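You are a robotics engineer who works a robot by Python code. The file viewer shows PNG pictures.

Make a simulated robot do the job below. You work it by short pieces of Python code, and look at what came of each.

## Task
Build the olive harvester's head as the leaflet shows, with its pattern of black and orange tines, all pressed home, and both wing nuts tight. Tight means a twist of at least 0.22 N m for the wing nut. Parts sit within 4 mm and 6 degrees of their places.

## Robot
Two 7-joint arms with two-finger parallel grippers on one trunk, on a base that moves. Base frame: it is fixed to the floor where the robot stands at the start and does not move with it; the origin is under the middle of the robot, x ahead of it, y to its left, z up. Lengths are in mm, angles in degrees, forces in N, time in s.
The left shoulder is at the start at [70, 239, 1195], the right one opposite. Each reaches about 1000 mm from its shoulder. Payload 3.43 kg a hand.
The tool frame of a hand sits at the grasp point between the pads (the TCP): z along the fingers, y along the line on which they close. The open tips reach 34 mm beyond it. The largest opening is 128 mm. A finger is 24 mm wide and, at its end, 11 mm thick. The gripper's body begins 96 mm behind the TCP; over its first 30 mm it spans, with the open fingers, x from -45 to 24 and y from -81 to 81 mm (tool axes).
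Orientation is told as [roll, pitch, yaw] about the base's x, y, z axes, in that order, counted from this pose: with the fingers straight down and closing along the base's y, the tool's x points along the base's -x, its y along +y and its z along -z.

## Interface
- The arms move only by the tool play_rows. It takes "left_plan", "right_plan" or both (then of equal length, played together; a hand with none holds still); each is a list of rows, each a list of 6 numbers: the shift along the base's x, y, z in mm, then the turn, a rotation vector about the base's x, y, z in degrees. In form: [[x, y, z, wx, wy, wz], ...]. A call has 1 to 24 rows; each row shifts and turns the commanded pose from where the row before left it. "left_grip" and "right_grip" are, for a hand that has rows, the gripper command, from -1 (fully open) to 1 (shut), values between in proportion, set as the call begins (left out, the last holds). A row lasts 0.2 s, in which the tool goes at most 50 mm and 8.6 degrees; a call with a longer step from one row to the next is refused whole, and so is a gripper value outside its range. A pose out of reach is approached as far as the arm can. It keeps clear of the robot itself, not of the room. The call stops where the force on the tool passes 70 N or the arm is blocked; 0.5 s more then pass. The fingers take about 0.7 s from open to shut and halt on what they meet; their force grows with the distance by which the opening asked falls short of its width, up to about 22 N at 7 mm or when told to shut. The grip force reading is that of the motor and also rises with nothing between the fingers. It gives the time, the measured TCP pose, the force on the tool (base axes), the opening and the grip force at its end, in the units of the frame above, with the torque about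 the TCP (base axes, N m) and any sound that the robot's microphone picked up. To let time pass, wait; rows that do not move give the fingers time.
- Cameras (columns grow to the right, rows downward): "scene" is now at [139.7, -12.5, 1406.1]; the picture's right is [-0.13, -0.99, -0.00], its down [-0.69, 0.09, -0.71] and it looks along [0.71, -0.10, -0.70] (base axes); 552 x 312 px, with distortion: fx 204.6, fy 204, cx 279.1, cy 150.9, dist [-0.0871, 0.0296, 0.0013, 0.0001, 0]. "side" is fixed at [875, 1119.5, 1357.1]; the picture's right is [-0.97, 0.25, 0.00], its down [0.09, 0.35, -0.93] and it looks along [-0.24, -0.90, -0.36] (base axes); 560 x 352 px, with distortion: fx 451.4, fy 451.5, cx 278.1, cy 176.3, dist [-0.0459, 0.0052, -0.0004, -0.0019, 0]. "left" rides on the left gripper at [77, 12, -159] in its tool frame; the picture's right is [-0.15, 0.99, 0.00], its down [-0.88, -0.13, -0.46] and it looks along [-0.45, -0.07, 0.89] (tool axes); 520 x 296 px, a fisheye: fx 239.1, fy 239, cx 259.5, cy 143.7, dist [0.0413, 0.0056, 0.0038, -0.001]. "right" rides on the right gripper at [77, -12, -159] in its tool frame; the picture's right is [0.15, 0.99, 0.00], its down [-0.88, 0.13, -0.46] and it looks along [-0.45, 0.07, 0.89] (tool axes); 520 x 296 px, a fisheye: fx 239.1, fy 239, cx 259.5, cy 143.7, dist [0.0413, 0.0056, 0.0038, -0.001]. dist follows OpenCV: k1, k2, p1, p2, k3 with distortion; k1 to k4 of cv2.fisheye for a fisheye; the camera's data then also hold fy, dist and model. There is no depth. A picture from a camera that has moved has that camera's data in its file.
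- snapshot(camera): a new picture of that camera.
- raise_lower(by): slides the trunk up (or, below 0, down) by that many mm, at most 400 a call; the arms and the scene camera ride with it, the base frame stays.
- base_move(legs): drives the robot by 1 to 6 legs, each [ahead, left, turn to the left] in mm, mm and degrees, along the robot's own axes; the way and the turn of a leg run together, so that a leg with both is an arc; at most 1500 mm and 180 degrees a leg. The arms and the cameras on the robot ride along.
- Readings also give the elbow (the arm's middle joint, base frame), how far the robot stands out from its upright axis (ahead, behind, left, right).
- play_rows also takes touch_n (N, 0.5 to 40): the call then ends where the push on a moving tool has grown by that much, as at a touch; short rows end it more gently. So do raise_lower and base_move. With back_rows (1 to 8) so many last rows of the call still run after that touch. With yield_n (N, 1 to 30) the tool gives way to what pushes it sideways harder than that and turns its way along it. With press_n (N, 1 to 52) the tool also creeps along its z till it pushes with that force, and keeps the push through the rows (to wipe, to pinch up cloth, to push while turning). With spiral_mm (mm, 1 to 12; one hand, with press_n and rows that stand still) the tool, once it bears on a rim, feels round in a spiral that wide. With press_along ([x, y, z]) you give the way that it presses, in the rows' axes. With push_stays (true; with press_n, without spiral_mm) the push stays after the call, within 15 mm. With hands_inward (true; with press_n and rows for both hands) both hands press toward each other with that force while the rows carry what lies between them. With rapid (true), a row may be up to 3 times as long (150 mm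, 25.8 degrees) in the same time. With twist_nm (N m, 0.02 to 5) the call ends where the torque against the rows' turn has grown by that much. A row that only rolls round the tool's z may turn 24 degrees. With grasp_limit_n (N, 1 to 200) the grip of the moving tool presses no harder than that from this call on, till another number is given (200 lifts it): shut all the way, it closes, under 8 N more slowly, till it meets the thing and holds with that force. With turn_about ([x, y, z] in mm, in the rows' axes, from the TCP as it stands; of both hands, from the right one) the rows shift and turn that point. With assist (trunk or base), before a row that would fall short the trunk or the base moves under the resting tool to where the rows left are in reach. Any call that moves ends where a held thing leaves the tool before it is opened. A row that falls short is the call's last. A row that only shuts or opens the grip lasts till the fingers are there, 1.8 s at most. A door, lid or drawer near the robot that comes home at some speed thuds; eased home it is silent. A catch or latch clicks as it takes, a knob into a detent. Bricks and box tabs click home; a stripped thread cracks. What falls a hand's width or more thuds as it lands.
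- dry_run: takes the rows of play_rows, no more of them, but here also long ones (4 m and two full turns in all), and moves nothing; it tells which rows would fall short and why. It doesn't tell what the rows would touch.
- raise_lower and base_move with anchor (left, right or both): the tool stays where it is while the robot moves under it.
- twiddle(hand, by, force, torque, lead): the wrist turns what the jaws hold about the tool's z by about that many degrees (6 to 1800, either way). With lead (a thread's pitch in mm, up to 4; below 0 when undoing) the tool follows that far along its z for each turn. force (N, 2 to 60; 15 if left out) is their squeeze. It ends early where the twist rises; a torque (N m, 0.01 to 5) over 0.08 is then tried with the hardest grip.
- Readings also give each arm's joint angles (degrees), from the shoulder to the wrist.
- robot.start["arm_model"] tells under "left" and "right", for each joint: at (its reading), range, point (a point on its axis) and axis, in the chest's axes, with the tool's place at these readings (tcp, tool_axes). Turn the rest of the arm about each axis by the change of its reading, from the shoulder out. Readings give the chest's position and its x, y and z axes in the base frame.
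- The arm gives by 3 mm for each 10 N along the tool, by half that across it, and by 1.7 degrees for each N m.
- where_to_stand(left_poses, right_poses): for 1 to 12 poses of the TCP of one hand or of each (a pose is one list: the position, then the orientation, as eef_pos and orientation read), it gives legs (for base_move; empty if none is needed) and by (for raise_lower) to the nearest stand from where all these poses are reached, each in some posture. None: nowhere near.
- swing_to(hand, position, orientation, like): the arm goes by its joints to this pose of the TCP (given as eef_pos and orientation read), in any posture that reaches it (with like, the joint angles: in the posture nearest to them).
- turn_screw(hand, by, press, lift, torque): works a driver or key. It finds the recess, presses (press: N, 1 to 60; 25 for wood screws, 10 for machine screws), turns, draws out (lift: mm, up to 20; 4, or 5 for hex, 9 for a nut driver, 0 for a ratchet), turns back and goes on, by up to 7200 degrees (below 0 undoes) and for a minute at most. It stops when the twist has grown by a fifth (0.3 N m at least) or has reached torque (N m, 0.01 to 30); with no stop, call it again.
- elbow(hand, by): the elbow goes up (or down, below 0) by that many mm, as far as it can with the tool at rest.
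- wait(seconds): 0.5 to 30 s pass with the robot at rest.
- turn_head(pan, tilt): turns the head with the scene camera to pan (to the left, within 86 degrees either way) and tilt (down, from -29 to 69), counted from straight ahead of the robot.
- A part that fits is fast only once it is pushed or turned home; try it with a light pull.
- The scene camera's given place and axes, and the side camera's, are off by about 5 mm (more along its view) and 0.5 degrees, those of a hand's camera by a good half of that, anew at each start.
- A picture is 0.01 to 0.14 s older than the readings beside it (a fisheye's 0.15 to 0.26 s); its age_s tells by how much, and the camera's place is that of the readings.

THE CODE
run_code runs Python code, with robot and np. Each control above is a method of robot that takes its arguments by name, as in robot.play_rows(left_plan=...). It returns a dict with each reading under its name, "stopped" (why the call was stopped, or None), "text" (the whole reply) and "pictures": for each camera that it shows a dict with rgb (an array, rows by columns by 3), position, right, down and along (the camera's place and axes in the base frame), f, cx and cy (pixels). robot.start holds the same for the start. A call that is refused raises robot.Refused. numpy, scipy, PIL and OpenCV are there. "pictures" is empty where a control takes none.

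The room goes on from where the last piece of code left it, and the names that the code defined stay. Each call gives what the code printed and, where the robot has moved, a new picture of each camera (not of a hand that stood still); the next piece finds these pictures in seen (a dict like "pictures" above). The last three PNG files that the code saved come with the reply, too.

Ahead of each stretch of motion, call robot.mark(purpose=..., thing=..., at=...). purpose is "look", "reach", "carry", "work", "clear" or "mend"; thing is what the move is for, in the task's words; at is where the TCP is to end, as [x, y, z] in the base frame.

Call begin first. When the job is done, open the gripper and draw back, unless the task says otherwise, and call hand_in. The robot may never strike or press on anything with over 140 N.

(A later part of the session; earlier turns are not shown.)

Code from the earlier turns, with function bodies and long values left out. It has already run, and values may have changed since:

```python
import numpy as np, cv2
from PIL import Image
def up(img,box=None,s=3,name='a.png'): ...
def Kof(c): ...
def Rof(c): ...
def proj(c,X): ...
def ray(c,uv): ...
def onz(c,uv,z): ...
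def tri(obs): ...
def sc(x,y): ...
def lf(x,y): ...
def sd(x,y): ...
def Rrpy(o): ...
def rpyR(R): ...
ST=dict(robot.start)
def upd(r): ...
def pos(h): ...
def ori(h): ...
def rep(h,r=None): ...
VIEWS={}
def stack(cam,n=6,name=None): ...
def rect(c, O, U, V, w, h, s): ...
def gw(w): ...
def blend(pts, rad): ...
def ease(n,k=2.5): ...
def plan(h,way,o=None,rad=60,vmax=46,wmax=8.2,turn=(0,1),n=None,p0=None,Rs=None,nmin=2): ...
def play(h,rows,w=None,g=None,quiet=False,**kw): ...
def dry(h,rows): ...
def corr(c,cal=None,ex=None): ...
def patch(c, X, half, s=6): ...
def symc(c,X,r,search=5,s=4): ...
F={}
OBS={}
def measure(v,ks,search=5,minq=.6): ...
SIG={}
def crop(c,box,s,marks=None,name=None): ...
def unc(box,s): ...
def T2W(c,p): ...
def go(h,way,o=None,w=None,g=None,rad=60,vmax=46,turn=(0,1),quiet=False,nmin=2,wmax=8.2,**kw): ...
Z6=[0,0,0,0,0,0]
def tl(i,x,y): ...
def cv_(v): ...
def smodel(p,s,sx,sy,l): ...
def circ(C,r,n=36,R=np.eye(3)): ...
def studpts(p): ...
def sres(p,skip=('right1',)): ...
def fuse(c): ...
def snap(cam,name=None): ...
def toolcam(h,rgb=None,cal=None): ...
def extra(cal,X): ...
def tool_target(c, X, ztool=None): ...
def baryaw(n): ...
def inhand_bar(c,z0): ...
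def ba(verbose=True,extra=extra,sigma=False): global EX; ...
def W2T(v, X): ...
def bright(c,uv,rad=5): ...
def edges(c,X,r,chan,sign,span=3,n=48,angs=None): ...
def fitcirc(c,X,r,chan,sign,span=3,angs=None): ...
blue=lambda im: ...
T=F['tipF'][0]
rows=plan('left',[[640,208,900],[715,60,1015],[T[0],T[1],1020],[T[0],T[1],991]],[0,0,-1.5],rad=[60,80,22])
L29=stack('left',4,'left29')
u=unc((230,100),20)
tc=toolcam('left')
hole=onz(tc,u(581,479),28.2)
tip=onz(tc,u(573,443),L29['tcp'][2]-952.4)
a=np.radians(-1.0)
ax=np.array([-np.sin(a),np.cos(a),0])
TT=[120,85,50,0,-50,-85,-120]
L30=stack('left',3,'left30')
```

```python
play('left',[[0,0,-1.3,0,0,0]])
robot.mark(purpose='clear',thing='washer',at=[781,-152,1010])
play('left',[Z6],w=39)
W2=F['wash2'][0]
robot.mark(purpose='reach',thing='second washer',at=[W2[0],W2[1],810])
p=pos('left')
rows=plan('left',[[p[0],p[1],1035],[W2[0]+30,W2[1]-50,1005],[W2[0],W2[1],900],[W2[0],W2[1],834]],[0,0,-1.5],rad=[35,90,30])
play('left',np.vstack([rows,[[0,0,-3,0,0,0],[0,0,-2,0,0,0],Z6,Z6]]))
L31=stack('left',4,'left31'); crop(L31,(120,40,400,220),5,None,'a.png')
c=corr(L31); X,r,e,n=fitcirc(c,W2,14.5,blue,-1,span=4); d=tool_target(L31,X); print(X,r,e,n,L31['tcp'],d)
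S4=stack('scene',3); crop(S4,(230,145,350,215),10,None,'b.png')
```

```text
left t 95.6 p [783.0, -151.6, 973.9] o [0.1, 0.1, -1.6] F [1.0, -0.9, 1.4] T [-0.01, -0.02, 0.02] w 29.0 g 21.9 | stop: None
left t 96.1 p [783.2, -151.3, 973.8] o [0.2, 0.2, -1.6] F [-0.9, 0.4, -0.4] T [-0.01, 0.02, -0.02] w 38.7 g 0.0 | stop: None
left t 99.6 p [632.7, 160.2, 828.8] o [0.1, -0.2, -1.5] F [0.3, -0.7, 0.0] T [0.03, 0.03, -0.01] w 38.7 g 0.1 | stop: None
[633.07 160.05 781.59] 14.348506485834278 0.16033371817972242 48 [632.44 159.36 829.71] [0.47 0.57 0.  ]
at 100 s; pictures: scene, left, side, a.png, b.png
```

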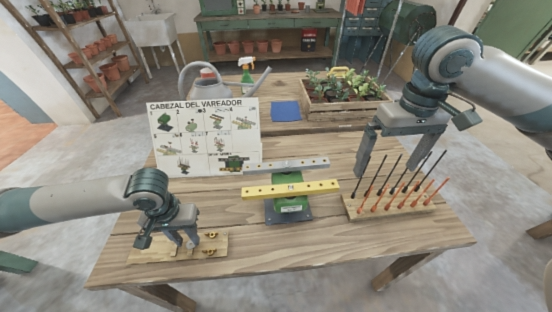

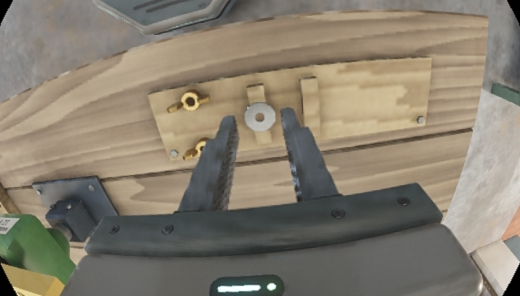

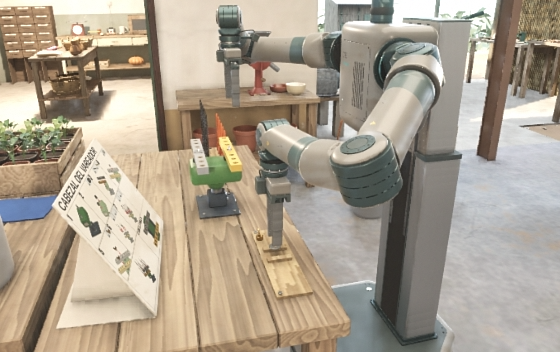

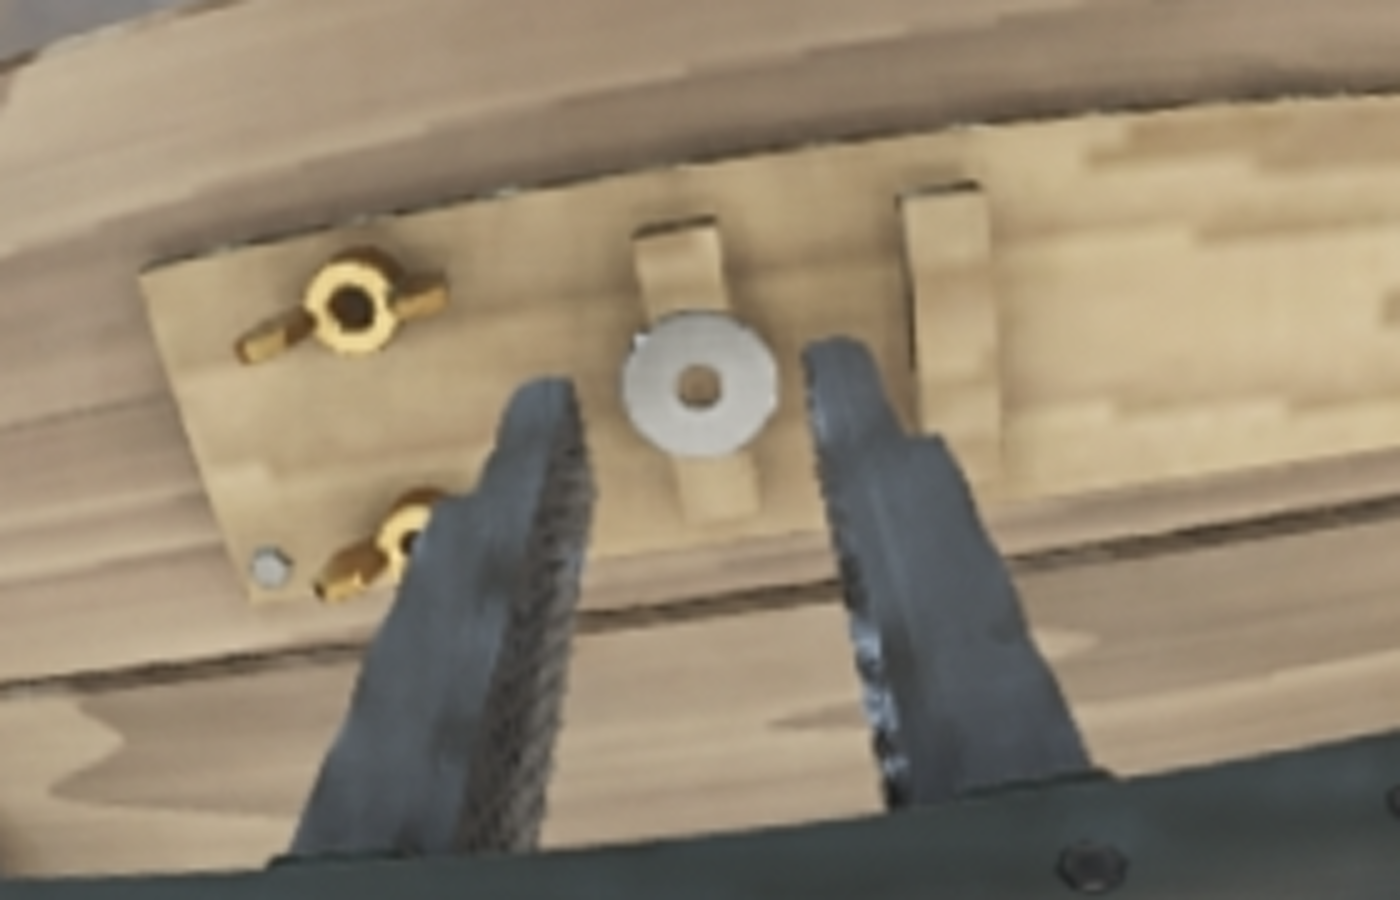

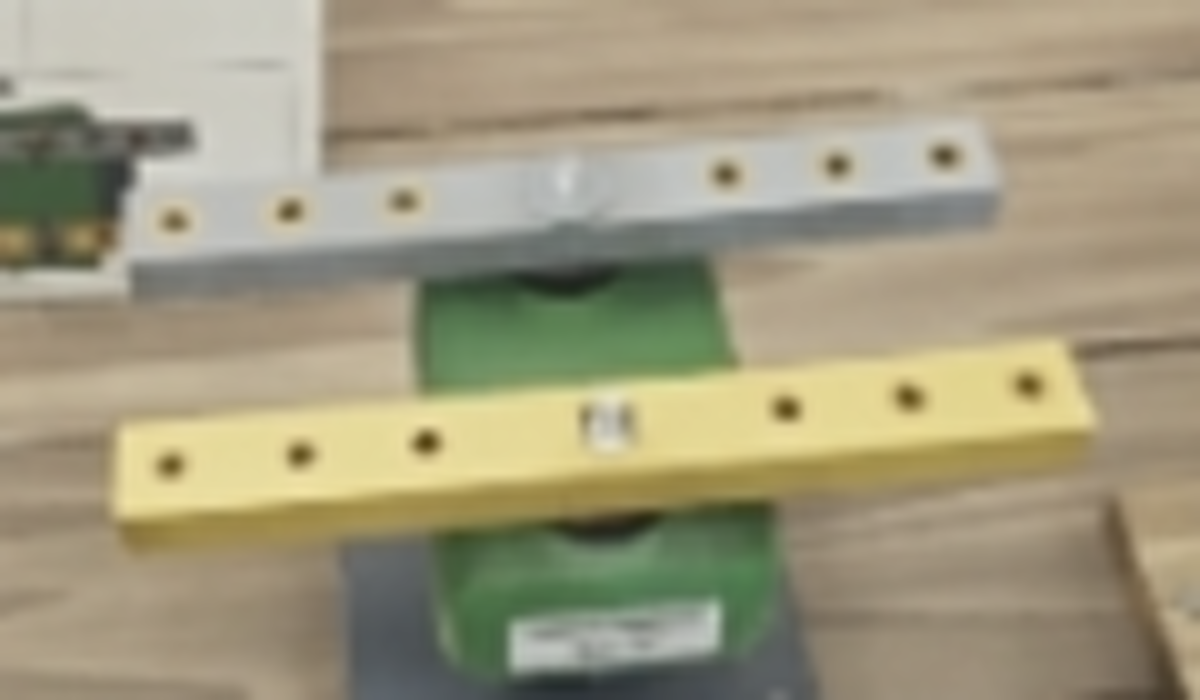

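```python
play('left',[[d[0],d[1],-4,0,0,0],[0,0,-7,0,0,0],[0,0,-6,0,0,0],[0,0,-2.0,0,0,0]])
play('left',[Z6]*3,g=1)
L32=stack('left',3,'left32')
if 27<ST['left_gripper_width']<31:
    T=F['tipN'][0]
    robot.mark(purpose='carry',thing='second washer',at=[T[0],T[1],974])
    rows=plan('left',[[634,160,910],[655,60,1015],[T[0],T[1],1020],[T[0],T[1],992]],[0,0,-1.5],rad=[60,70,22])
    play('left',np.vstack([rows,[[0,0,-2.5,0,0,0],[0,0,-1.5,0,0,0],Z6,Z6]]))
    L33=stack('left',4,'left33'); crop(L33,(230,100,290,150),20,None,'b.png')
    tc=toolcam('left',L32['rgb']); zw=L32['tcp'][2]-781.7
    X,r,e,n=fitcirc(tc,[0,0,zw],14.5,blue,-1); print(X,r,e,n,L32['tcp'],L33['tcp'])
```

```text
left t 100.7 p [632.6, 162.1, 810.9] o [0.1, -0.1, -1.6] F [-0.7, 0.2, -0.5] T [-0.03, 0.0, 0.02] w 38.7 g 0.1 | stop: None
left t 102.3 p [632.6, 162.0, 810.6] o [0.1, -0.4, -1.6] F [0.0, 0.8, -0.8] T [-0.03, 0.03, -0.01] w 29.2 g 21.9 | stop: None
left t 106.3 p [690.3, -150.9, 987.7] o [-0.2, 0.1, -1.5] F [1.0, 0.0, -1.0] T [0.01, -0.03, 0.02] w 29.2 g 21.9 | stop: None
[-0.53  0.11 29.37] 14.36425224126079 0.18408803081302239 47 [632.16 161.48 811.07] [ 690.08 -151.24  987.79]
at 106 s; pictures: scene, left, side, b.png
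```

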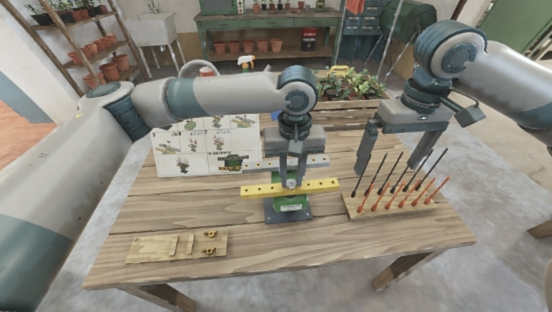

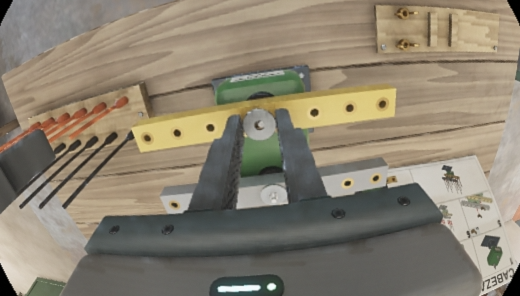

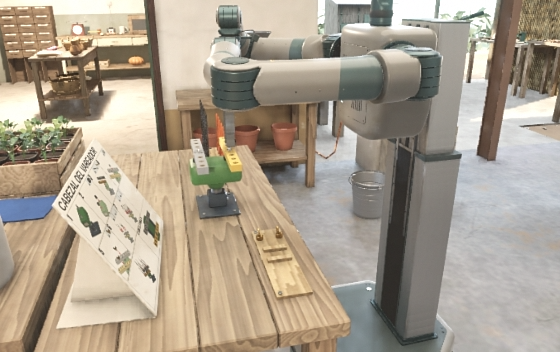

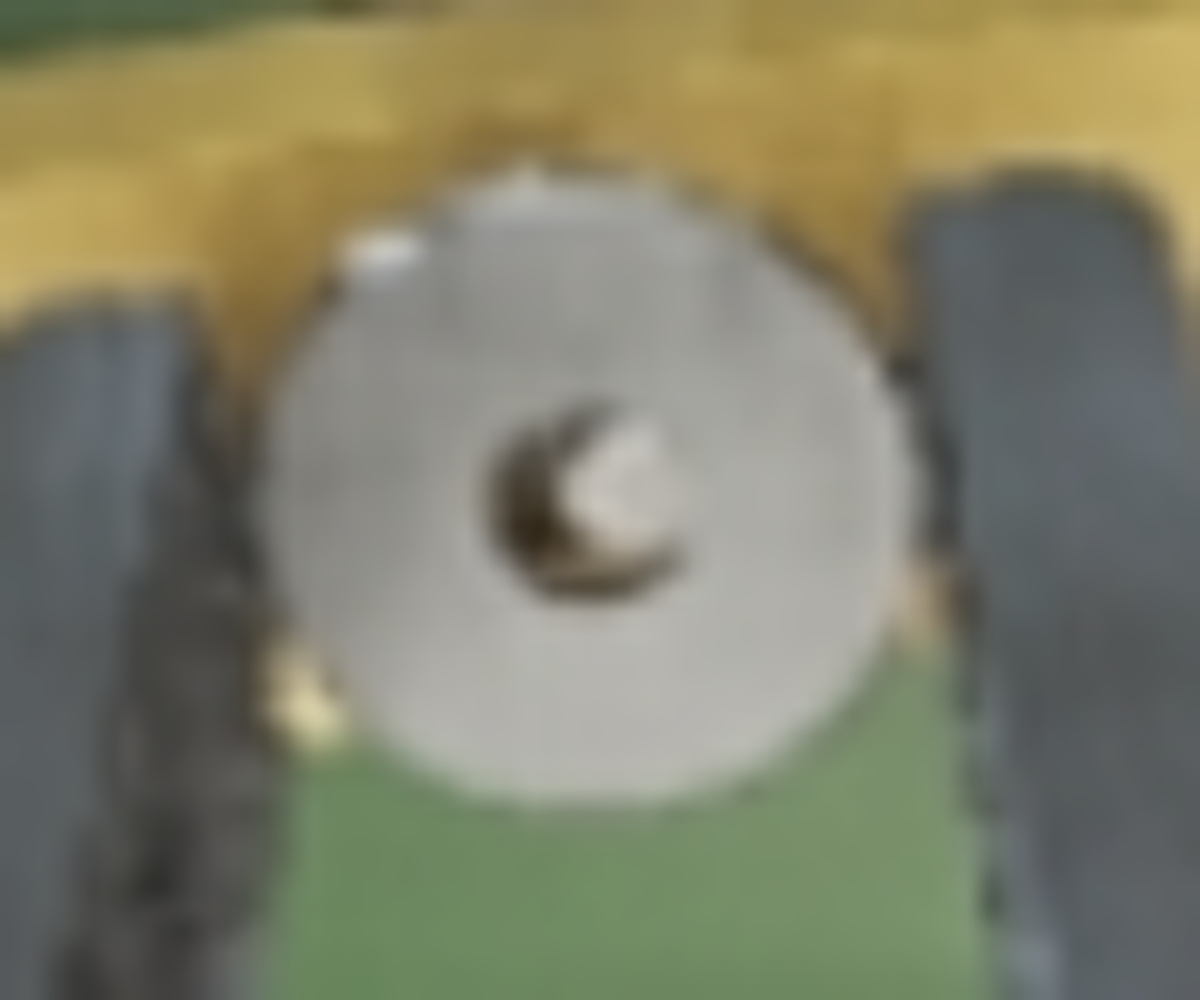

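```python
u=unc((230,100),20); tc=toolcam('left')
measure('left33',['Y0','Y1','Y2','Y4','Y5','Y6','G0','G1','G6'],3,.8)
OBS[('left33','tipN')]=np.array(u(632,484));SIG[('left33','tipN')]=.5
ba(['G','Y','tip'])
hole=onz(tc,u(590,498),zw); tip=onz(tc,u(632,484),L33['tcp'][2]-952.6); print(hole,X,tip,W2T('left33',F['tipN'][0]))
d=ori('left')@np.r_[(tip-X)[:2],0]; print(d)
play('left',[[d[0]*.75,d[1]*.75,-1.6,0,0,0],Z6,Z6])
L34=stack('left',4,'left34'); crop(L34,(230,100,290,150),20,proj(tc,[np.r_[X[:2],L34['tcp'][2]-952.6]]),'b.png'); print(L34['tcp'])
```

```text
left33 Y0(1.7,1.7|0.98) Y1(1.9,1.6|0.99) Y2(2.0,1.5|0.98) Y4(2.4,0.8|0.99) Y5(2.5,0.5|0.98) Y6(2.6,0.2|0.97) G0(2.1,2.0|0.98) G1(1.3,0.9|0.98) G6(2.9,0.1|0.54)
left [-0.22 -1.67 -3.56  0.43 -0.11  0.1 ] +- [0.43 1.11 2.04 0.09 0.09 0.07]
right [ 0.23  1.24  1.09  0.08 -0.11  0.11] +- [2.24 1.98 2.54 0.22 0.22 0.24]
left0 24 rms 0.21 [ 0.19 -0.01 -0.35 -0.02 -0.1   0.04] [('tipF', array([-0.9,  0. ]))]
tipN [ 691.17 -149.89  952.9 ] +- [0.32 0.37 2.31]
tipF [ 780.73 -151.88  952.05] +- [0.33 0.46 2.35]
G0 [781.84 -32.45 942.54] +- [0.77 0.77 2.66]
G1 [781.7  -66.96 942.23] +- [0.54 0.43 2.5 ]
G2 [ 781.62 -101.83  941.4 ] +- [0.54 0.39 2.54]
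G4 [ 780.7  -202.06  941.06] +- [0.6  0.75 2.59]
G5 [ 780.32 -237.15  941.05] +- [0.68 1.08 2.7 ]
Y1 [692.65 -65.16 941.93] +- [0.37 0.52 2.51]
Y4 [ 690.43 -199.35  943.12] +- [0.38 0.54 2.54]
Y5 [ 689.84 -233.99  943.25] +- [0.41 0.72 2.57]
Y6 [ 689.41 -268.73  943.14] +- [0.45 0.95 2.62]
[-0.04  0.21 29.37] [-0.53  0.11 29.37] [-2.07  1.8  35.19] [[-1.72  1.9  35.1 ]]
[ 1.57  1.64 -0.01]
left t 106.9 p [690.1, -149.5, 986.3] o [-0.2, 0.2, -1.5] F [0.0, 0.4, 0.1] T [0.02, -0.01, 0.0] w 29.2 g 22.0 | stop: None
[ 689.95 -149.84  985.81]
at 107 s; pictures: scene, side, b.png
```

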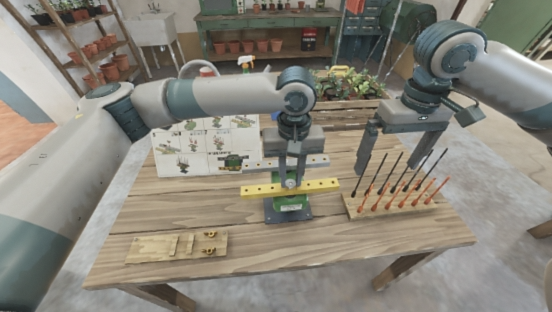

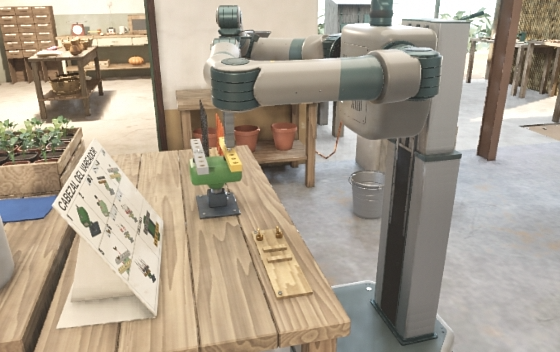

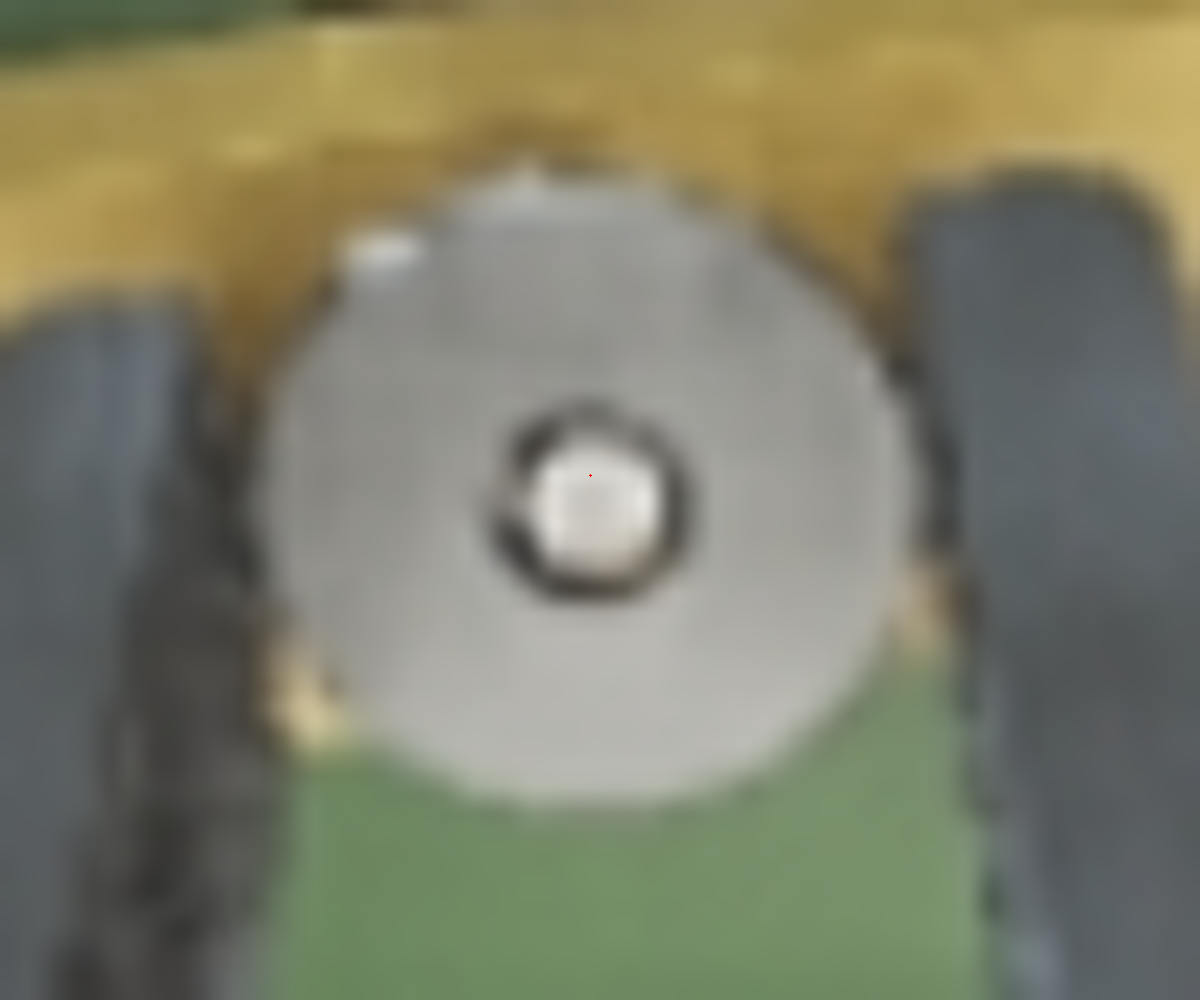

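```python
r=play('left',[[1.0,.1,-.4,0,0,0],[0,0,-1,0,0,0],[0,0,-1.5,0,0,0],[0,0,-2,0,0,0],[0,0,-2.5,0,0,0],[0,0,-2.5,0,0,0],[0,0,-1.5,0,0,0],Z6],touch_n=3.5)
L35=stack('left',3,'left35'); crop(L35,(215,95,305,155),14,None,'b.png')
# wing nut shape from the views so far
ims=[crop(VIEWS['left26'],(118,92,188,172),7),crop(VIEWS['left31'],(158,82,228,162),7),crop(VIEWS['left21'],(135,150,205,230),7)]
Image.fromarray(np.hstack(ims)).save('a.png')
```

```text
left t 108.7 p [692.5, -151.1, 974.9] o [-0.1, 0.4, -1.6] F [-2.3, 0.7, 0.3] T [-0.03, 0.12, 0.02] w 29.2 g 21.9 | stop: None
at 109 s; pictures: scene, left, side, b.png, a.png
```

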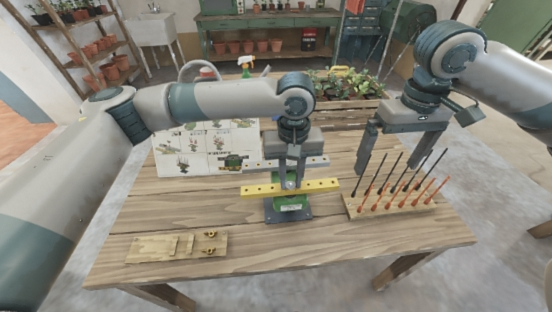

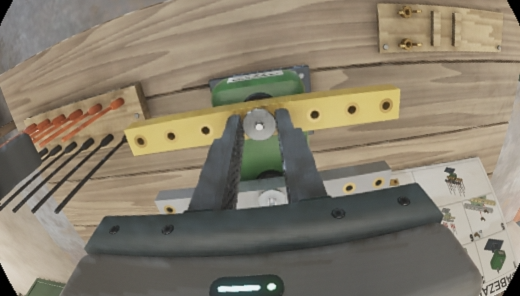

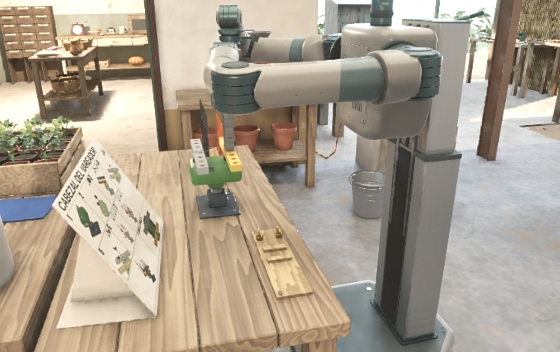

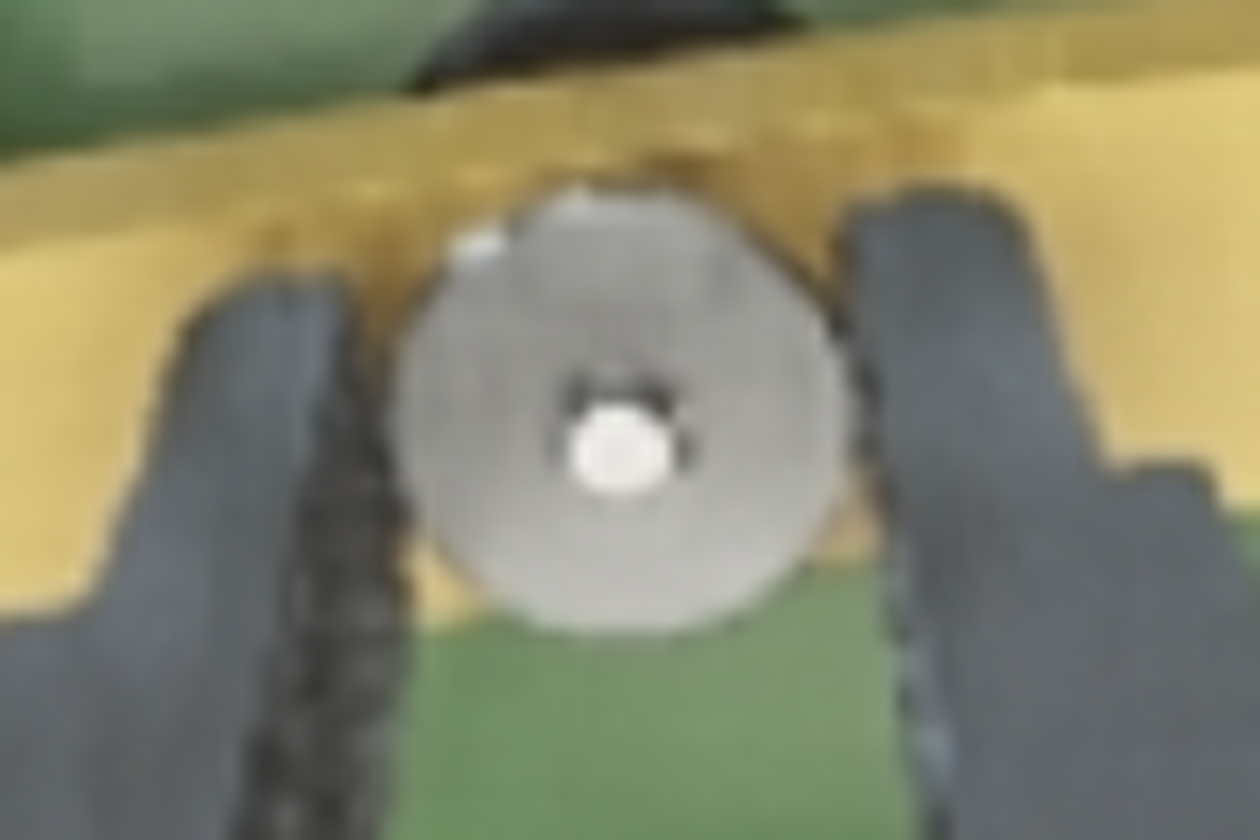

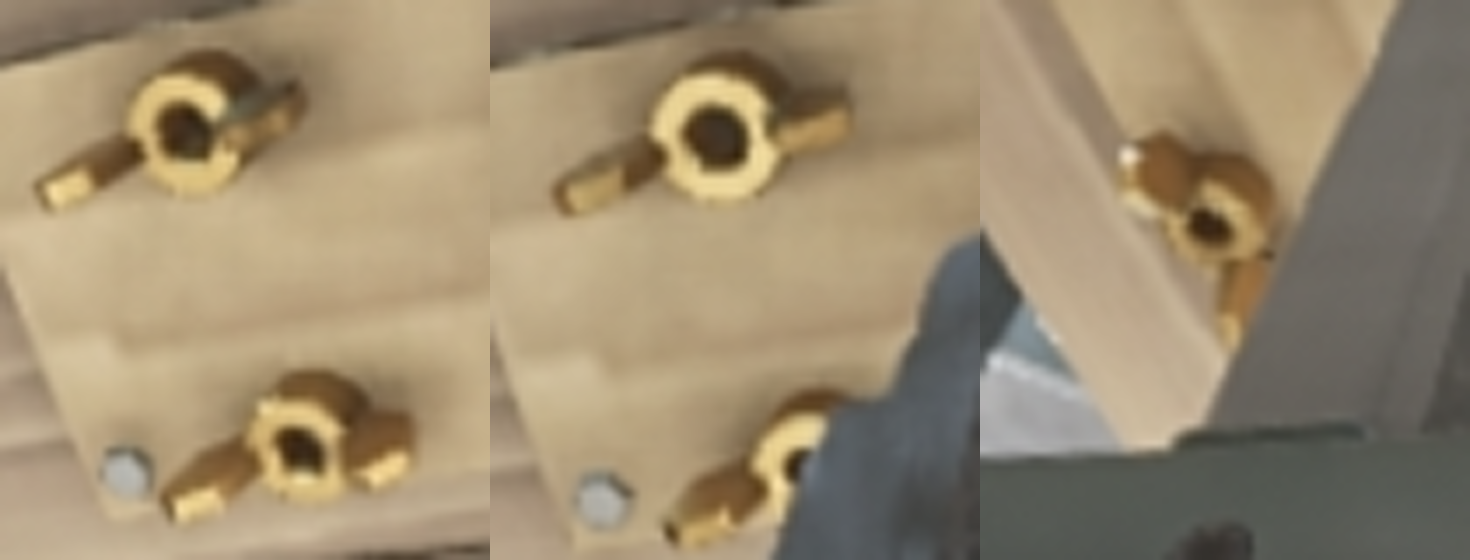

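```python
ims=[]
for v in('left26','left31','left28','left33'):
    ims.append(rect(cv_(v),[680,130,789],[0,-1,0],[-1,0,0],64,100,5.6))
Image.fromarray(np.hstack(ims)).save('a.png')
u=unc((118,92),7);u2=unc((158,82),7);u3=unc((80,175),16)
print('N -y wing top',tri([(cv_('left26'),u(70,187)),(cv_('left31'),u2(595-490,187))]))
print('N +y wing top',tri([(cv_('left26'),u(262,120)),(cv_('left31'),u2(820-490,128)),(cv_('left21'),unc((135,150),7)(1135-980,180))]))
print('F -y wing top',tri([(cv_('left26'),u(198,503)),(cv_('left31'),u2(707-490,522))]))
print('F +y wing top',tri([(cv_('left26'),u(382,470)),(cv_('left14'),u3(632,338))]))
print(F['nutF'],F['nutN'])
# side elevations
ims=[]
for v in('left14','left16','left21','left22'):
    c=VIEWS[v]; c=cv_(v)
    ims.append(rect(c,[F['nutN'][0][0],130,800],[0,-1,0],[0,0,-1],62,45,5.6))
Image.fromarray(np.hstack(ims)).save('b.png')
```

```text
N -y wing top (array([606.62,  83.26, 789.15]), [array([-0. , -0.1]), array([0. , 0.1])])
N +y wing top (array([603.87, 116.48, 790.55]), [array([-0.3,  0.7]), array([ 0.5, -0.9]), array([0.2, 0.1])])
F -y wing top (array([658.65,  83.17, 789.27]), [array([-0. , -0.3]), array([0. , 0.3])])
F +y wing top (array([656.62, 116.7 , 792.44]), [array([-0.3,  0.1]), array([-0.1, -0.2])])
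(array([656.78,  98.22, 779.97]), 5.5) (array([604.76,  99.  , 780.17]), 5.5)
at 109 s; pictures: a.png, b.png
```

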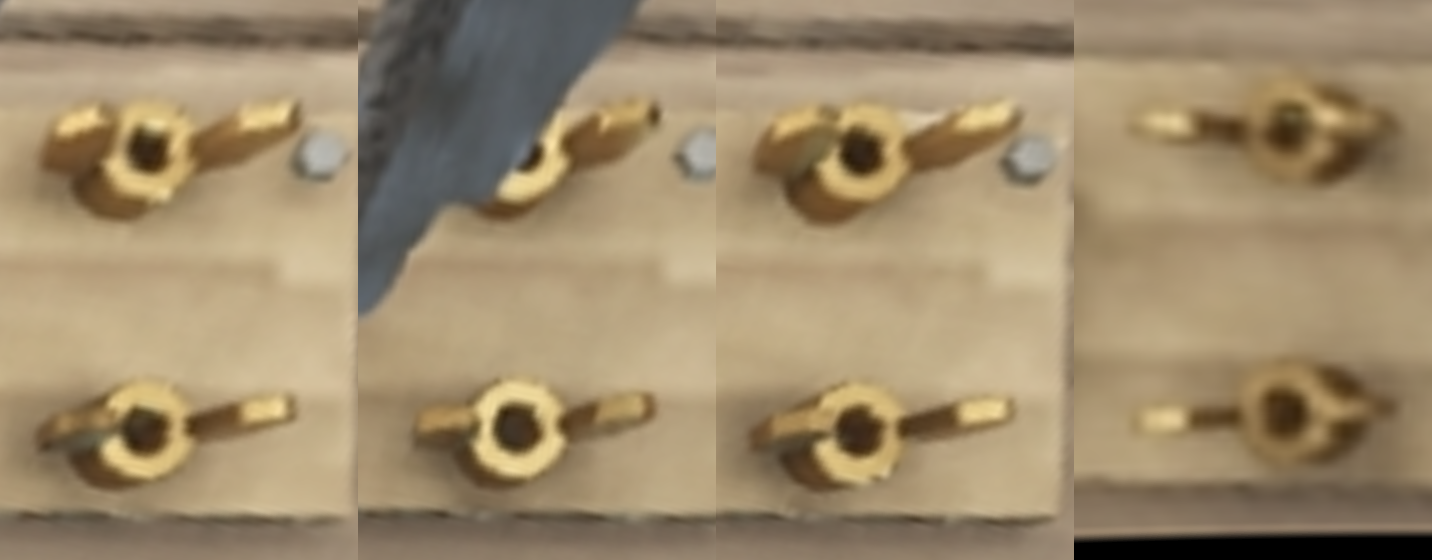

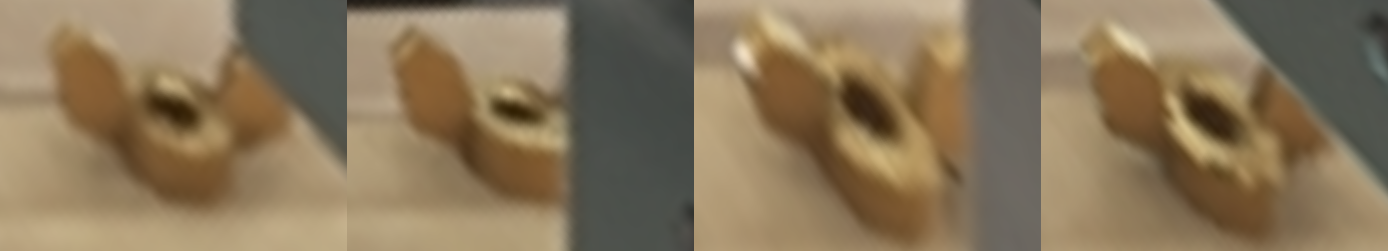

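```python
S5=stack('scene',5,'scene5')
crop(VIEWS['scene1'],(335,138,460,228),12,None,'a.png')
crop(VIEWS['right1'],(48,55,273,185),6.5,None,'b.png')
crop(VIEWS['left33'],(0,75,160,215),8,None,'c.png')
```

```text
at 109 s; pictures: a.png, b.png, c.png
```

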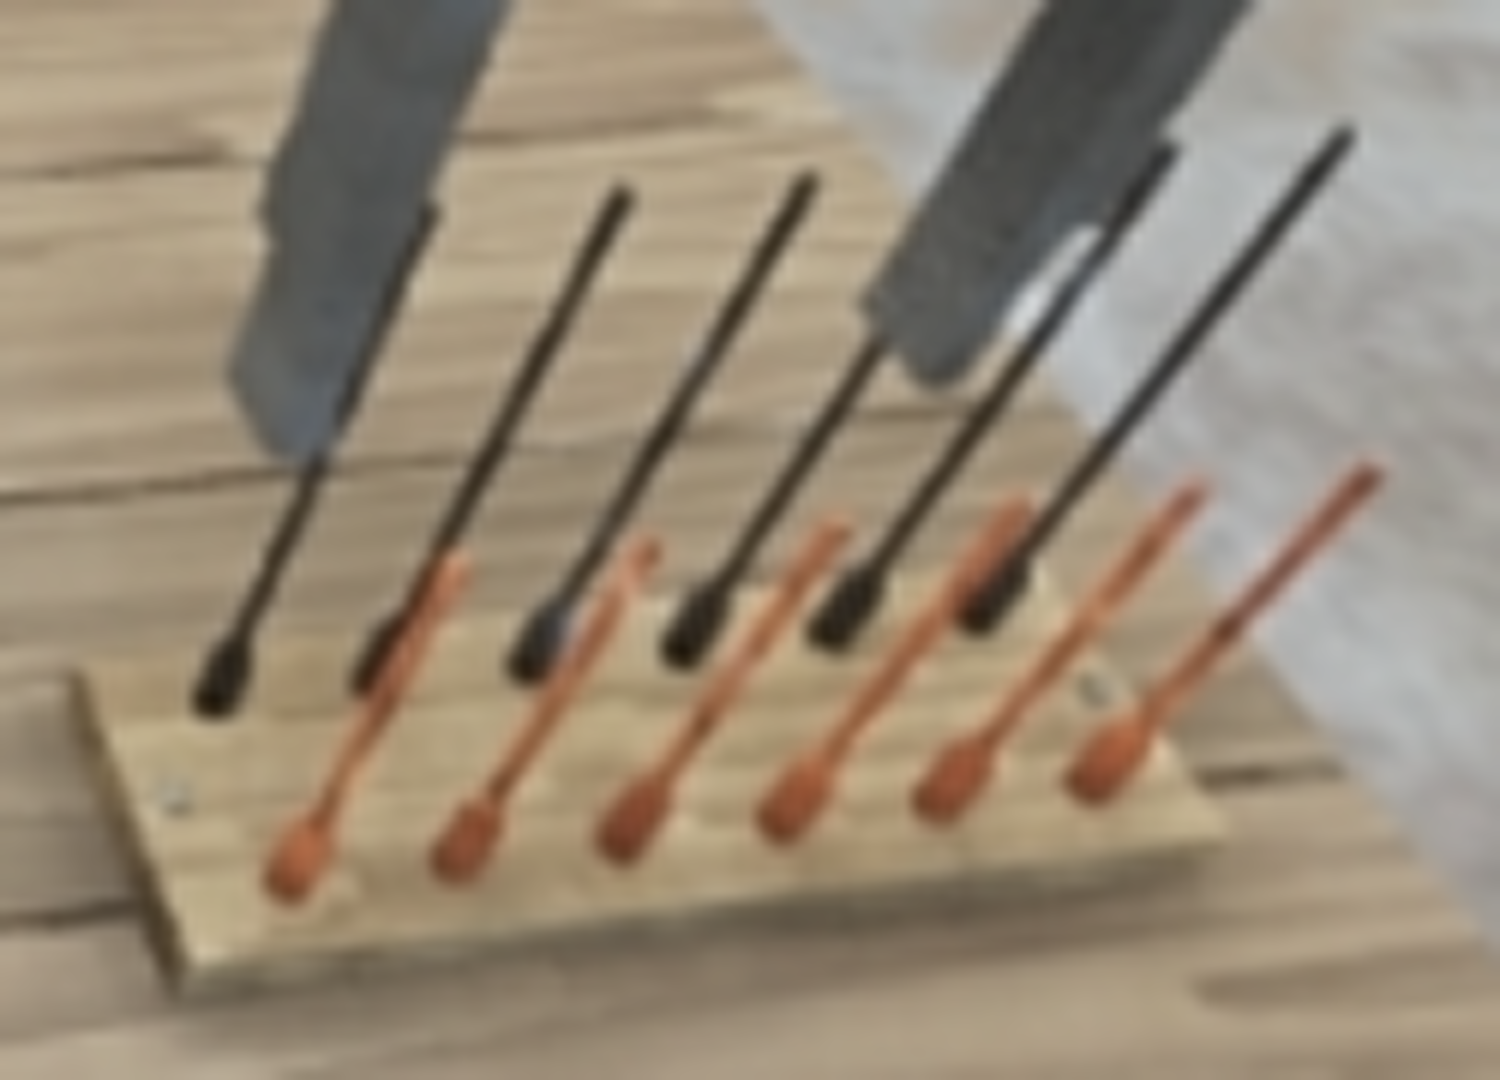

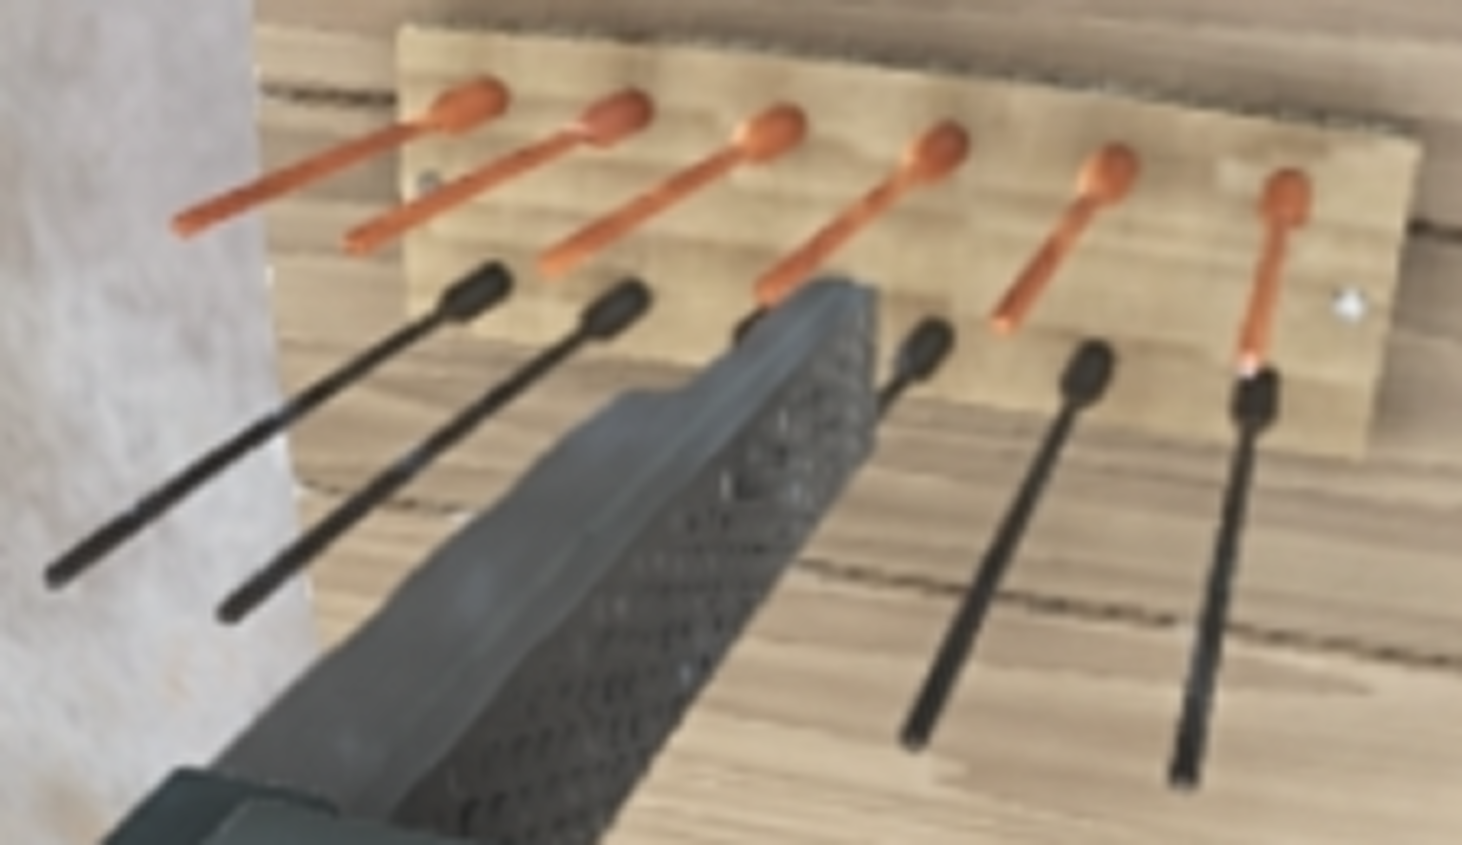

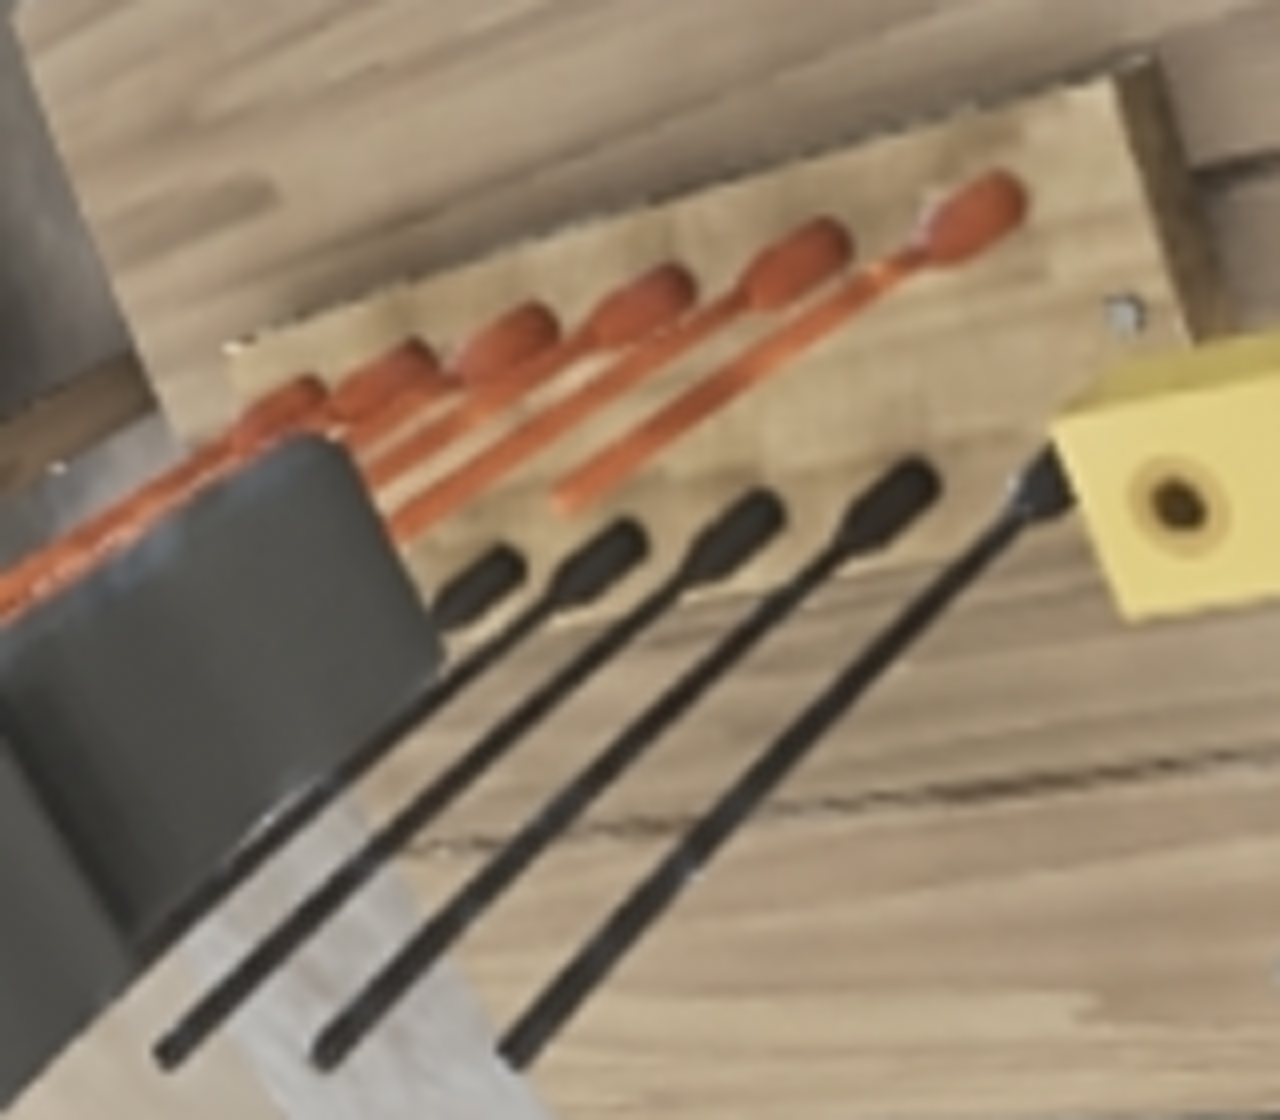

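```python
man={'scene1':((335,138),12,{'B1':(428,208),'B2':(621,194),'B3':(806,183),'B5':(1163,152),'B6':(1342,134),'O1':(453,567),'O2':(647,548),'O3':(836,527),'O4':(1015,505),'O5':(1195,490),'O6':(1369,474),
 'fB1':(215,695),'fB3':(530,663),'fB4':(684,648),'fB5':(832,630),'fB6':(980,613),'fO1':(291,878),'fO2':(457,858),'fO3':(622,840),'fO4':(784,820),'fO5':(941,800),'fO6':(1094,780),'rs1':(176,797),'rs2':(1095,690)}),
'right1':((48,55),6.5,{'B1':(1185,774),'B2':(915,736),'B5':(231,611),'B6':(57,575),'O1':(1250,363),'O2':(1005,321),'O3':(768,292),'O4':(552,265),'O5':(356,243),'O6':(184,226),
 'fB1':(1258,390),'fB2':(1094,361),'fB3':(932,338),'fB5':(631,299),'fB6':(494,281),'fO1':(1288,192),'fO2':(1114,166),'fO3':(944,145),'fO4':(782,126),'fO5':(630,111),'fO6':(487,98),'rs1':(1349,303),'rs2':(429,183)}),
'left33':((0,75),8,{'B1':(514,1054),'B2':(327,1055),'B3':(167,1055),'O1':(563,503),'fO1':(998,198),'fO2':(824,242),'fO3':(671,287),'fB2':(916,480),'fB3':(763,511),'fB4':(627,540),'rs1':(1124,313)}),
'scene0':((150,50),5,{'B1':(1058,315)})}
tmp={}
for v,(b,s_,D) in man.items():
    for k,xy in D.items():
        OBS[(v,k)]=np.array(unc(b,s_)(*xy)); SIG[(v,k)]=.35 if k[0]!='f' else .5; tmp.setdefault(k,[]).append((cv_(v),OBS[(v,k)]))
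for k,o in tmp.items():
    if len(o)>1: F[k]=(tri(o)[0],3)
F=dict(sorted(F.items()))
ba(['B','O','f','rs'])
```

```text
left [-0.23 -1.68 -3.51  0.43 -0.11  0.11] +- [0.41 1.01 1.88 0.08 0.09 0.06]
right [ 0.43  1.85  1.19  0.02 -0.07  0.18] +- [1.74 1.5  2.02 0.15 0.18 0.16]
left0 24 rms 0.21 [ 0.19 -0.   -0.35 -0.02 -0.1   0.04] [('tipF', array([-0.9,  0. ]))]
B1 [ 732.84 -388.    991.58] +- [1.05 1.28 2.39]
B2 [ 732.72 -439.12  990.91] +- [1.15 1.59 2.46]
B3 [ 729.98 -487.22  992.58] +- [1.48 2.77 2.72]
B5 [ 735.85 -599.17  982.55] +- [4.74 6.67 6.64]
B6 [ 729.85 -643.4   989.86] +- [ 6.33 10.42  8.68]
O1 [ 672.88 -386.91  932.1 ] +- [0.83 1.3  2.57]
O2 [ 671.39 -437.61  930.36] +- [1.34 1.72 3.56]
O3 [ 671.12 -488.89  929.98] +- [1.56 2.34 3.98]
O4 [ 670.25 -539.4   929.99] +- [1.85 3.22 4.55]
O5 [ 670.17 -592.66  927.19] +- [2.17 4.38 5.16]
O6 [ 670.46 -646.84  924.06] +- [2.53 5.8  5.81]
fB1 [ 732.57 -388.4   787.08] +- [2.25 1.59 5.23]
fB2 [ 731.49 -439.24  783.24] +- [1.51 1.94 3.79]
fB3 [ 730.6  -490.18  783.58] +- [1.59 2.32 3.85]
fB4 [ 730.53 -543.25  781.52] +- [2.53 5.4  5.92]
fB5 [ 727.32 -589.33  787.51] +- [3.41 4.83 7.92]
fB6 [ 724.76 -637.57  790.59] +- [3.86 6.33 8.91]
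fO1 [ 671.53 -387.27  784.34] +- [1.12 1.57 3.53]
fO2 [ 670.59 -438.37  783.68] +- [1.19 1.9  3.65]
fO3 [ 670.18 -489.71  782.98] +- [1.27 2.28 3.78]
fO4 [ 668.58 -539.64  785.36] +- [2.12 3.42 6.47]
fO5 [ 667.49 -589.45  786.24] +- [2.36 4.45 7.19]
fO6 [ 666.38 -639.68  786.71] +- [2.6  5.67 7.88]
rs1 [ 702.62 -365.15  784.89] +- [1.07 1.3  3.19]
rs2 [ 696.85 -665.25  782.29] +- [2.77 5.57 7.07]
at 109 s; pictures: none, as the robot has not moved
```

```python
play('left',[[-.4,0,-.8,0,0,0]])
robot.mark(purpose='clear',thing='second washer',at=[691,-150,1010])
play('left',[Z6],w=36)
N=F['nutF'][0]
robot.mark(purpose='reach',thing='wing nut',at=[N[0],N[1],805])
p=pos('left')
rows=plan('left',[[p[0],p[1],1035],[N[0]+3,N[1]-10,1015],[N[0],N[1],900],[N[0],N[1],843]],[0,0,92.2],rad=[35,70,30],turn=(.1,.92))
rows=np.vstack([rows,[[0,0,-3,0,0,0],[0,0,-2,0,0,0],Z6,Z6]])
rr=plan('right',[[732.6,-388.4,1048]],[0,0,89],n=len(rows)-4); rr=np.vstack([rr,[Z6]*4])
print(len(rows),np.abs(rr).max(0))
d=robot.dry_run(left_plan=rows.tolist(),right_plan=rr.tolist());print(d['text'])
if 'every row' in d['text']:
    r=upd(robot.play_rows(left_plan=rows.tolist(),right_plan=rr.tolist(),right_grip=gw(26))); print(r['text'])
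    L36=stack('left',4,'left36'); crop(L36,(190,60,330,170),9,None,'a.png')
    R2=stack('right',4,'right2'); up(R2['rgb'],None,3,'b.png')
```

```text
left t 109.3 p [693.1, -149.6, 973.9] o [-0.1, 0.4, -1.6] F [-2.8, -0.9, 0.4] T [-0.02, 0.09, -0.01] w 29.2 g 22.5 | stop: None
left t 109.9 p [692.8, -149.5, 974.3] o [-0.1, 0.0, -1.5] F [-0.2, 0.8, 0.1] T [0.02, -0.01, 0.02] w 35.9 g 0.1 | stop: None
20 [6.38 1.52 1.42 0.   0.01 6.26]
left hand would fall short: row 14 (row 14: joint 6, 7 at its end (1 is at the shoulder); short by 8.0 mm and 3.0 degrees; another posture of the arm reaches the last pose; with assist the robot looks for a place from which the rows are in reach)
at 110 s; pictures: scene, left, side
```

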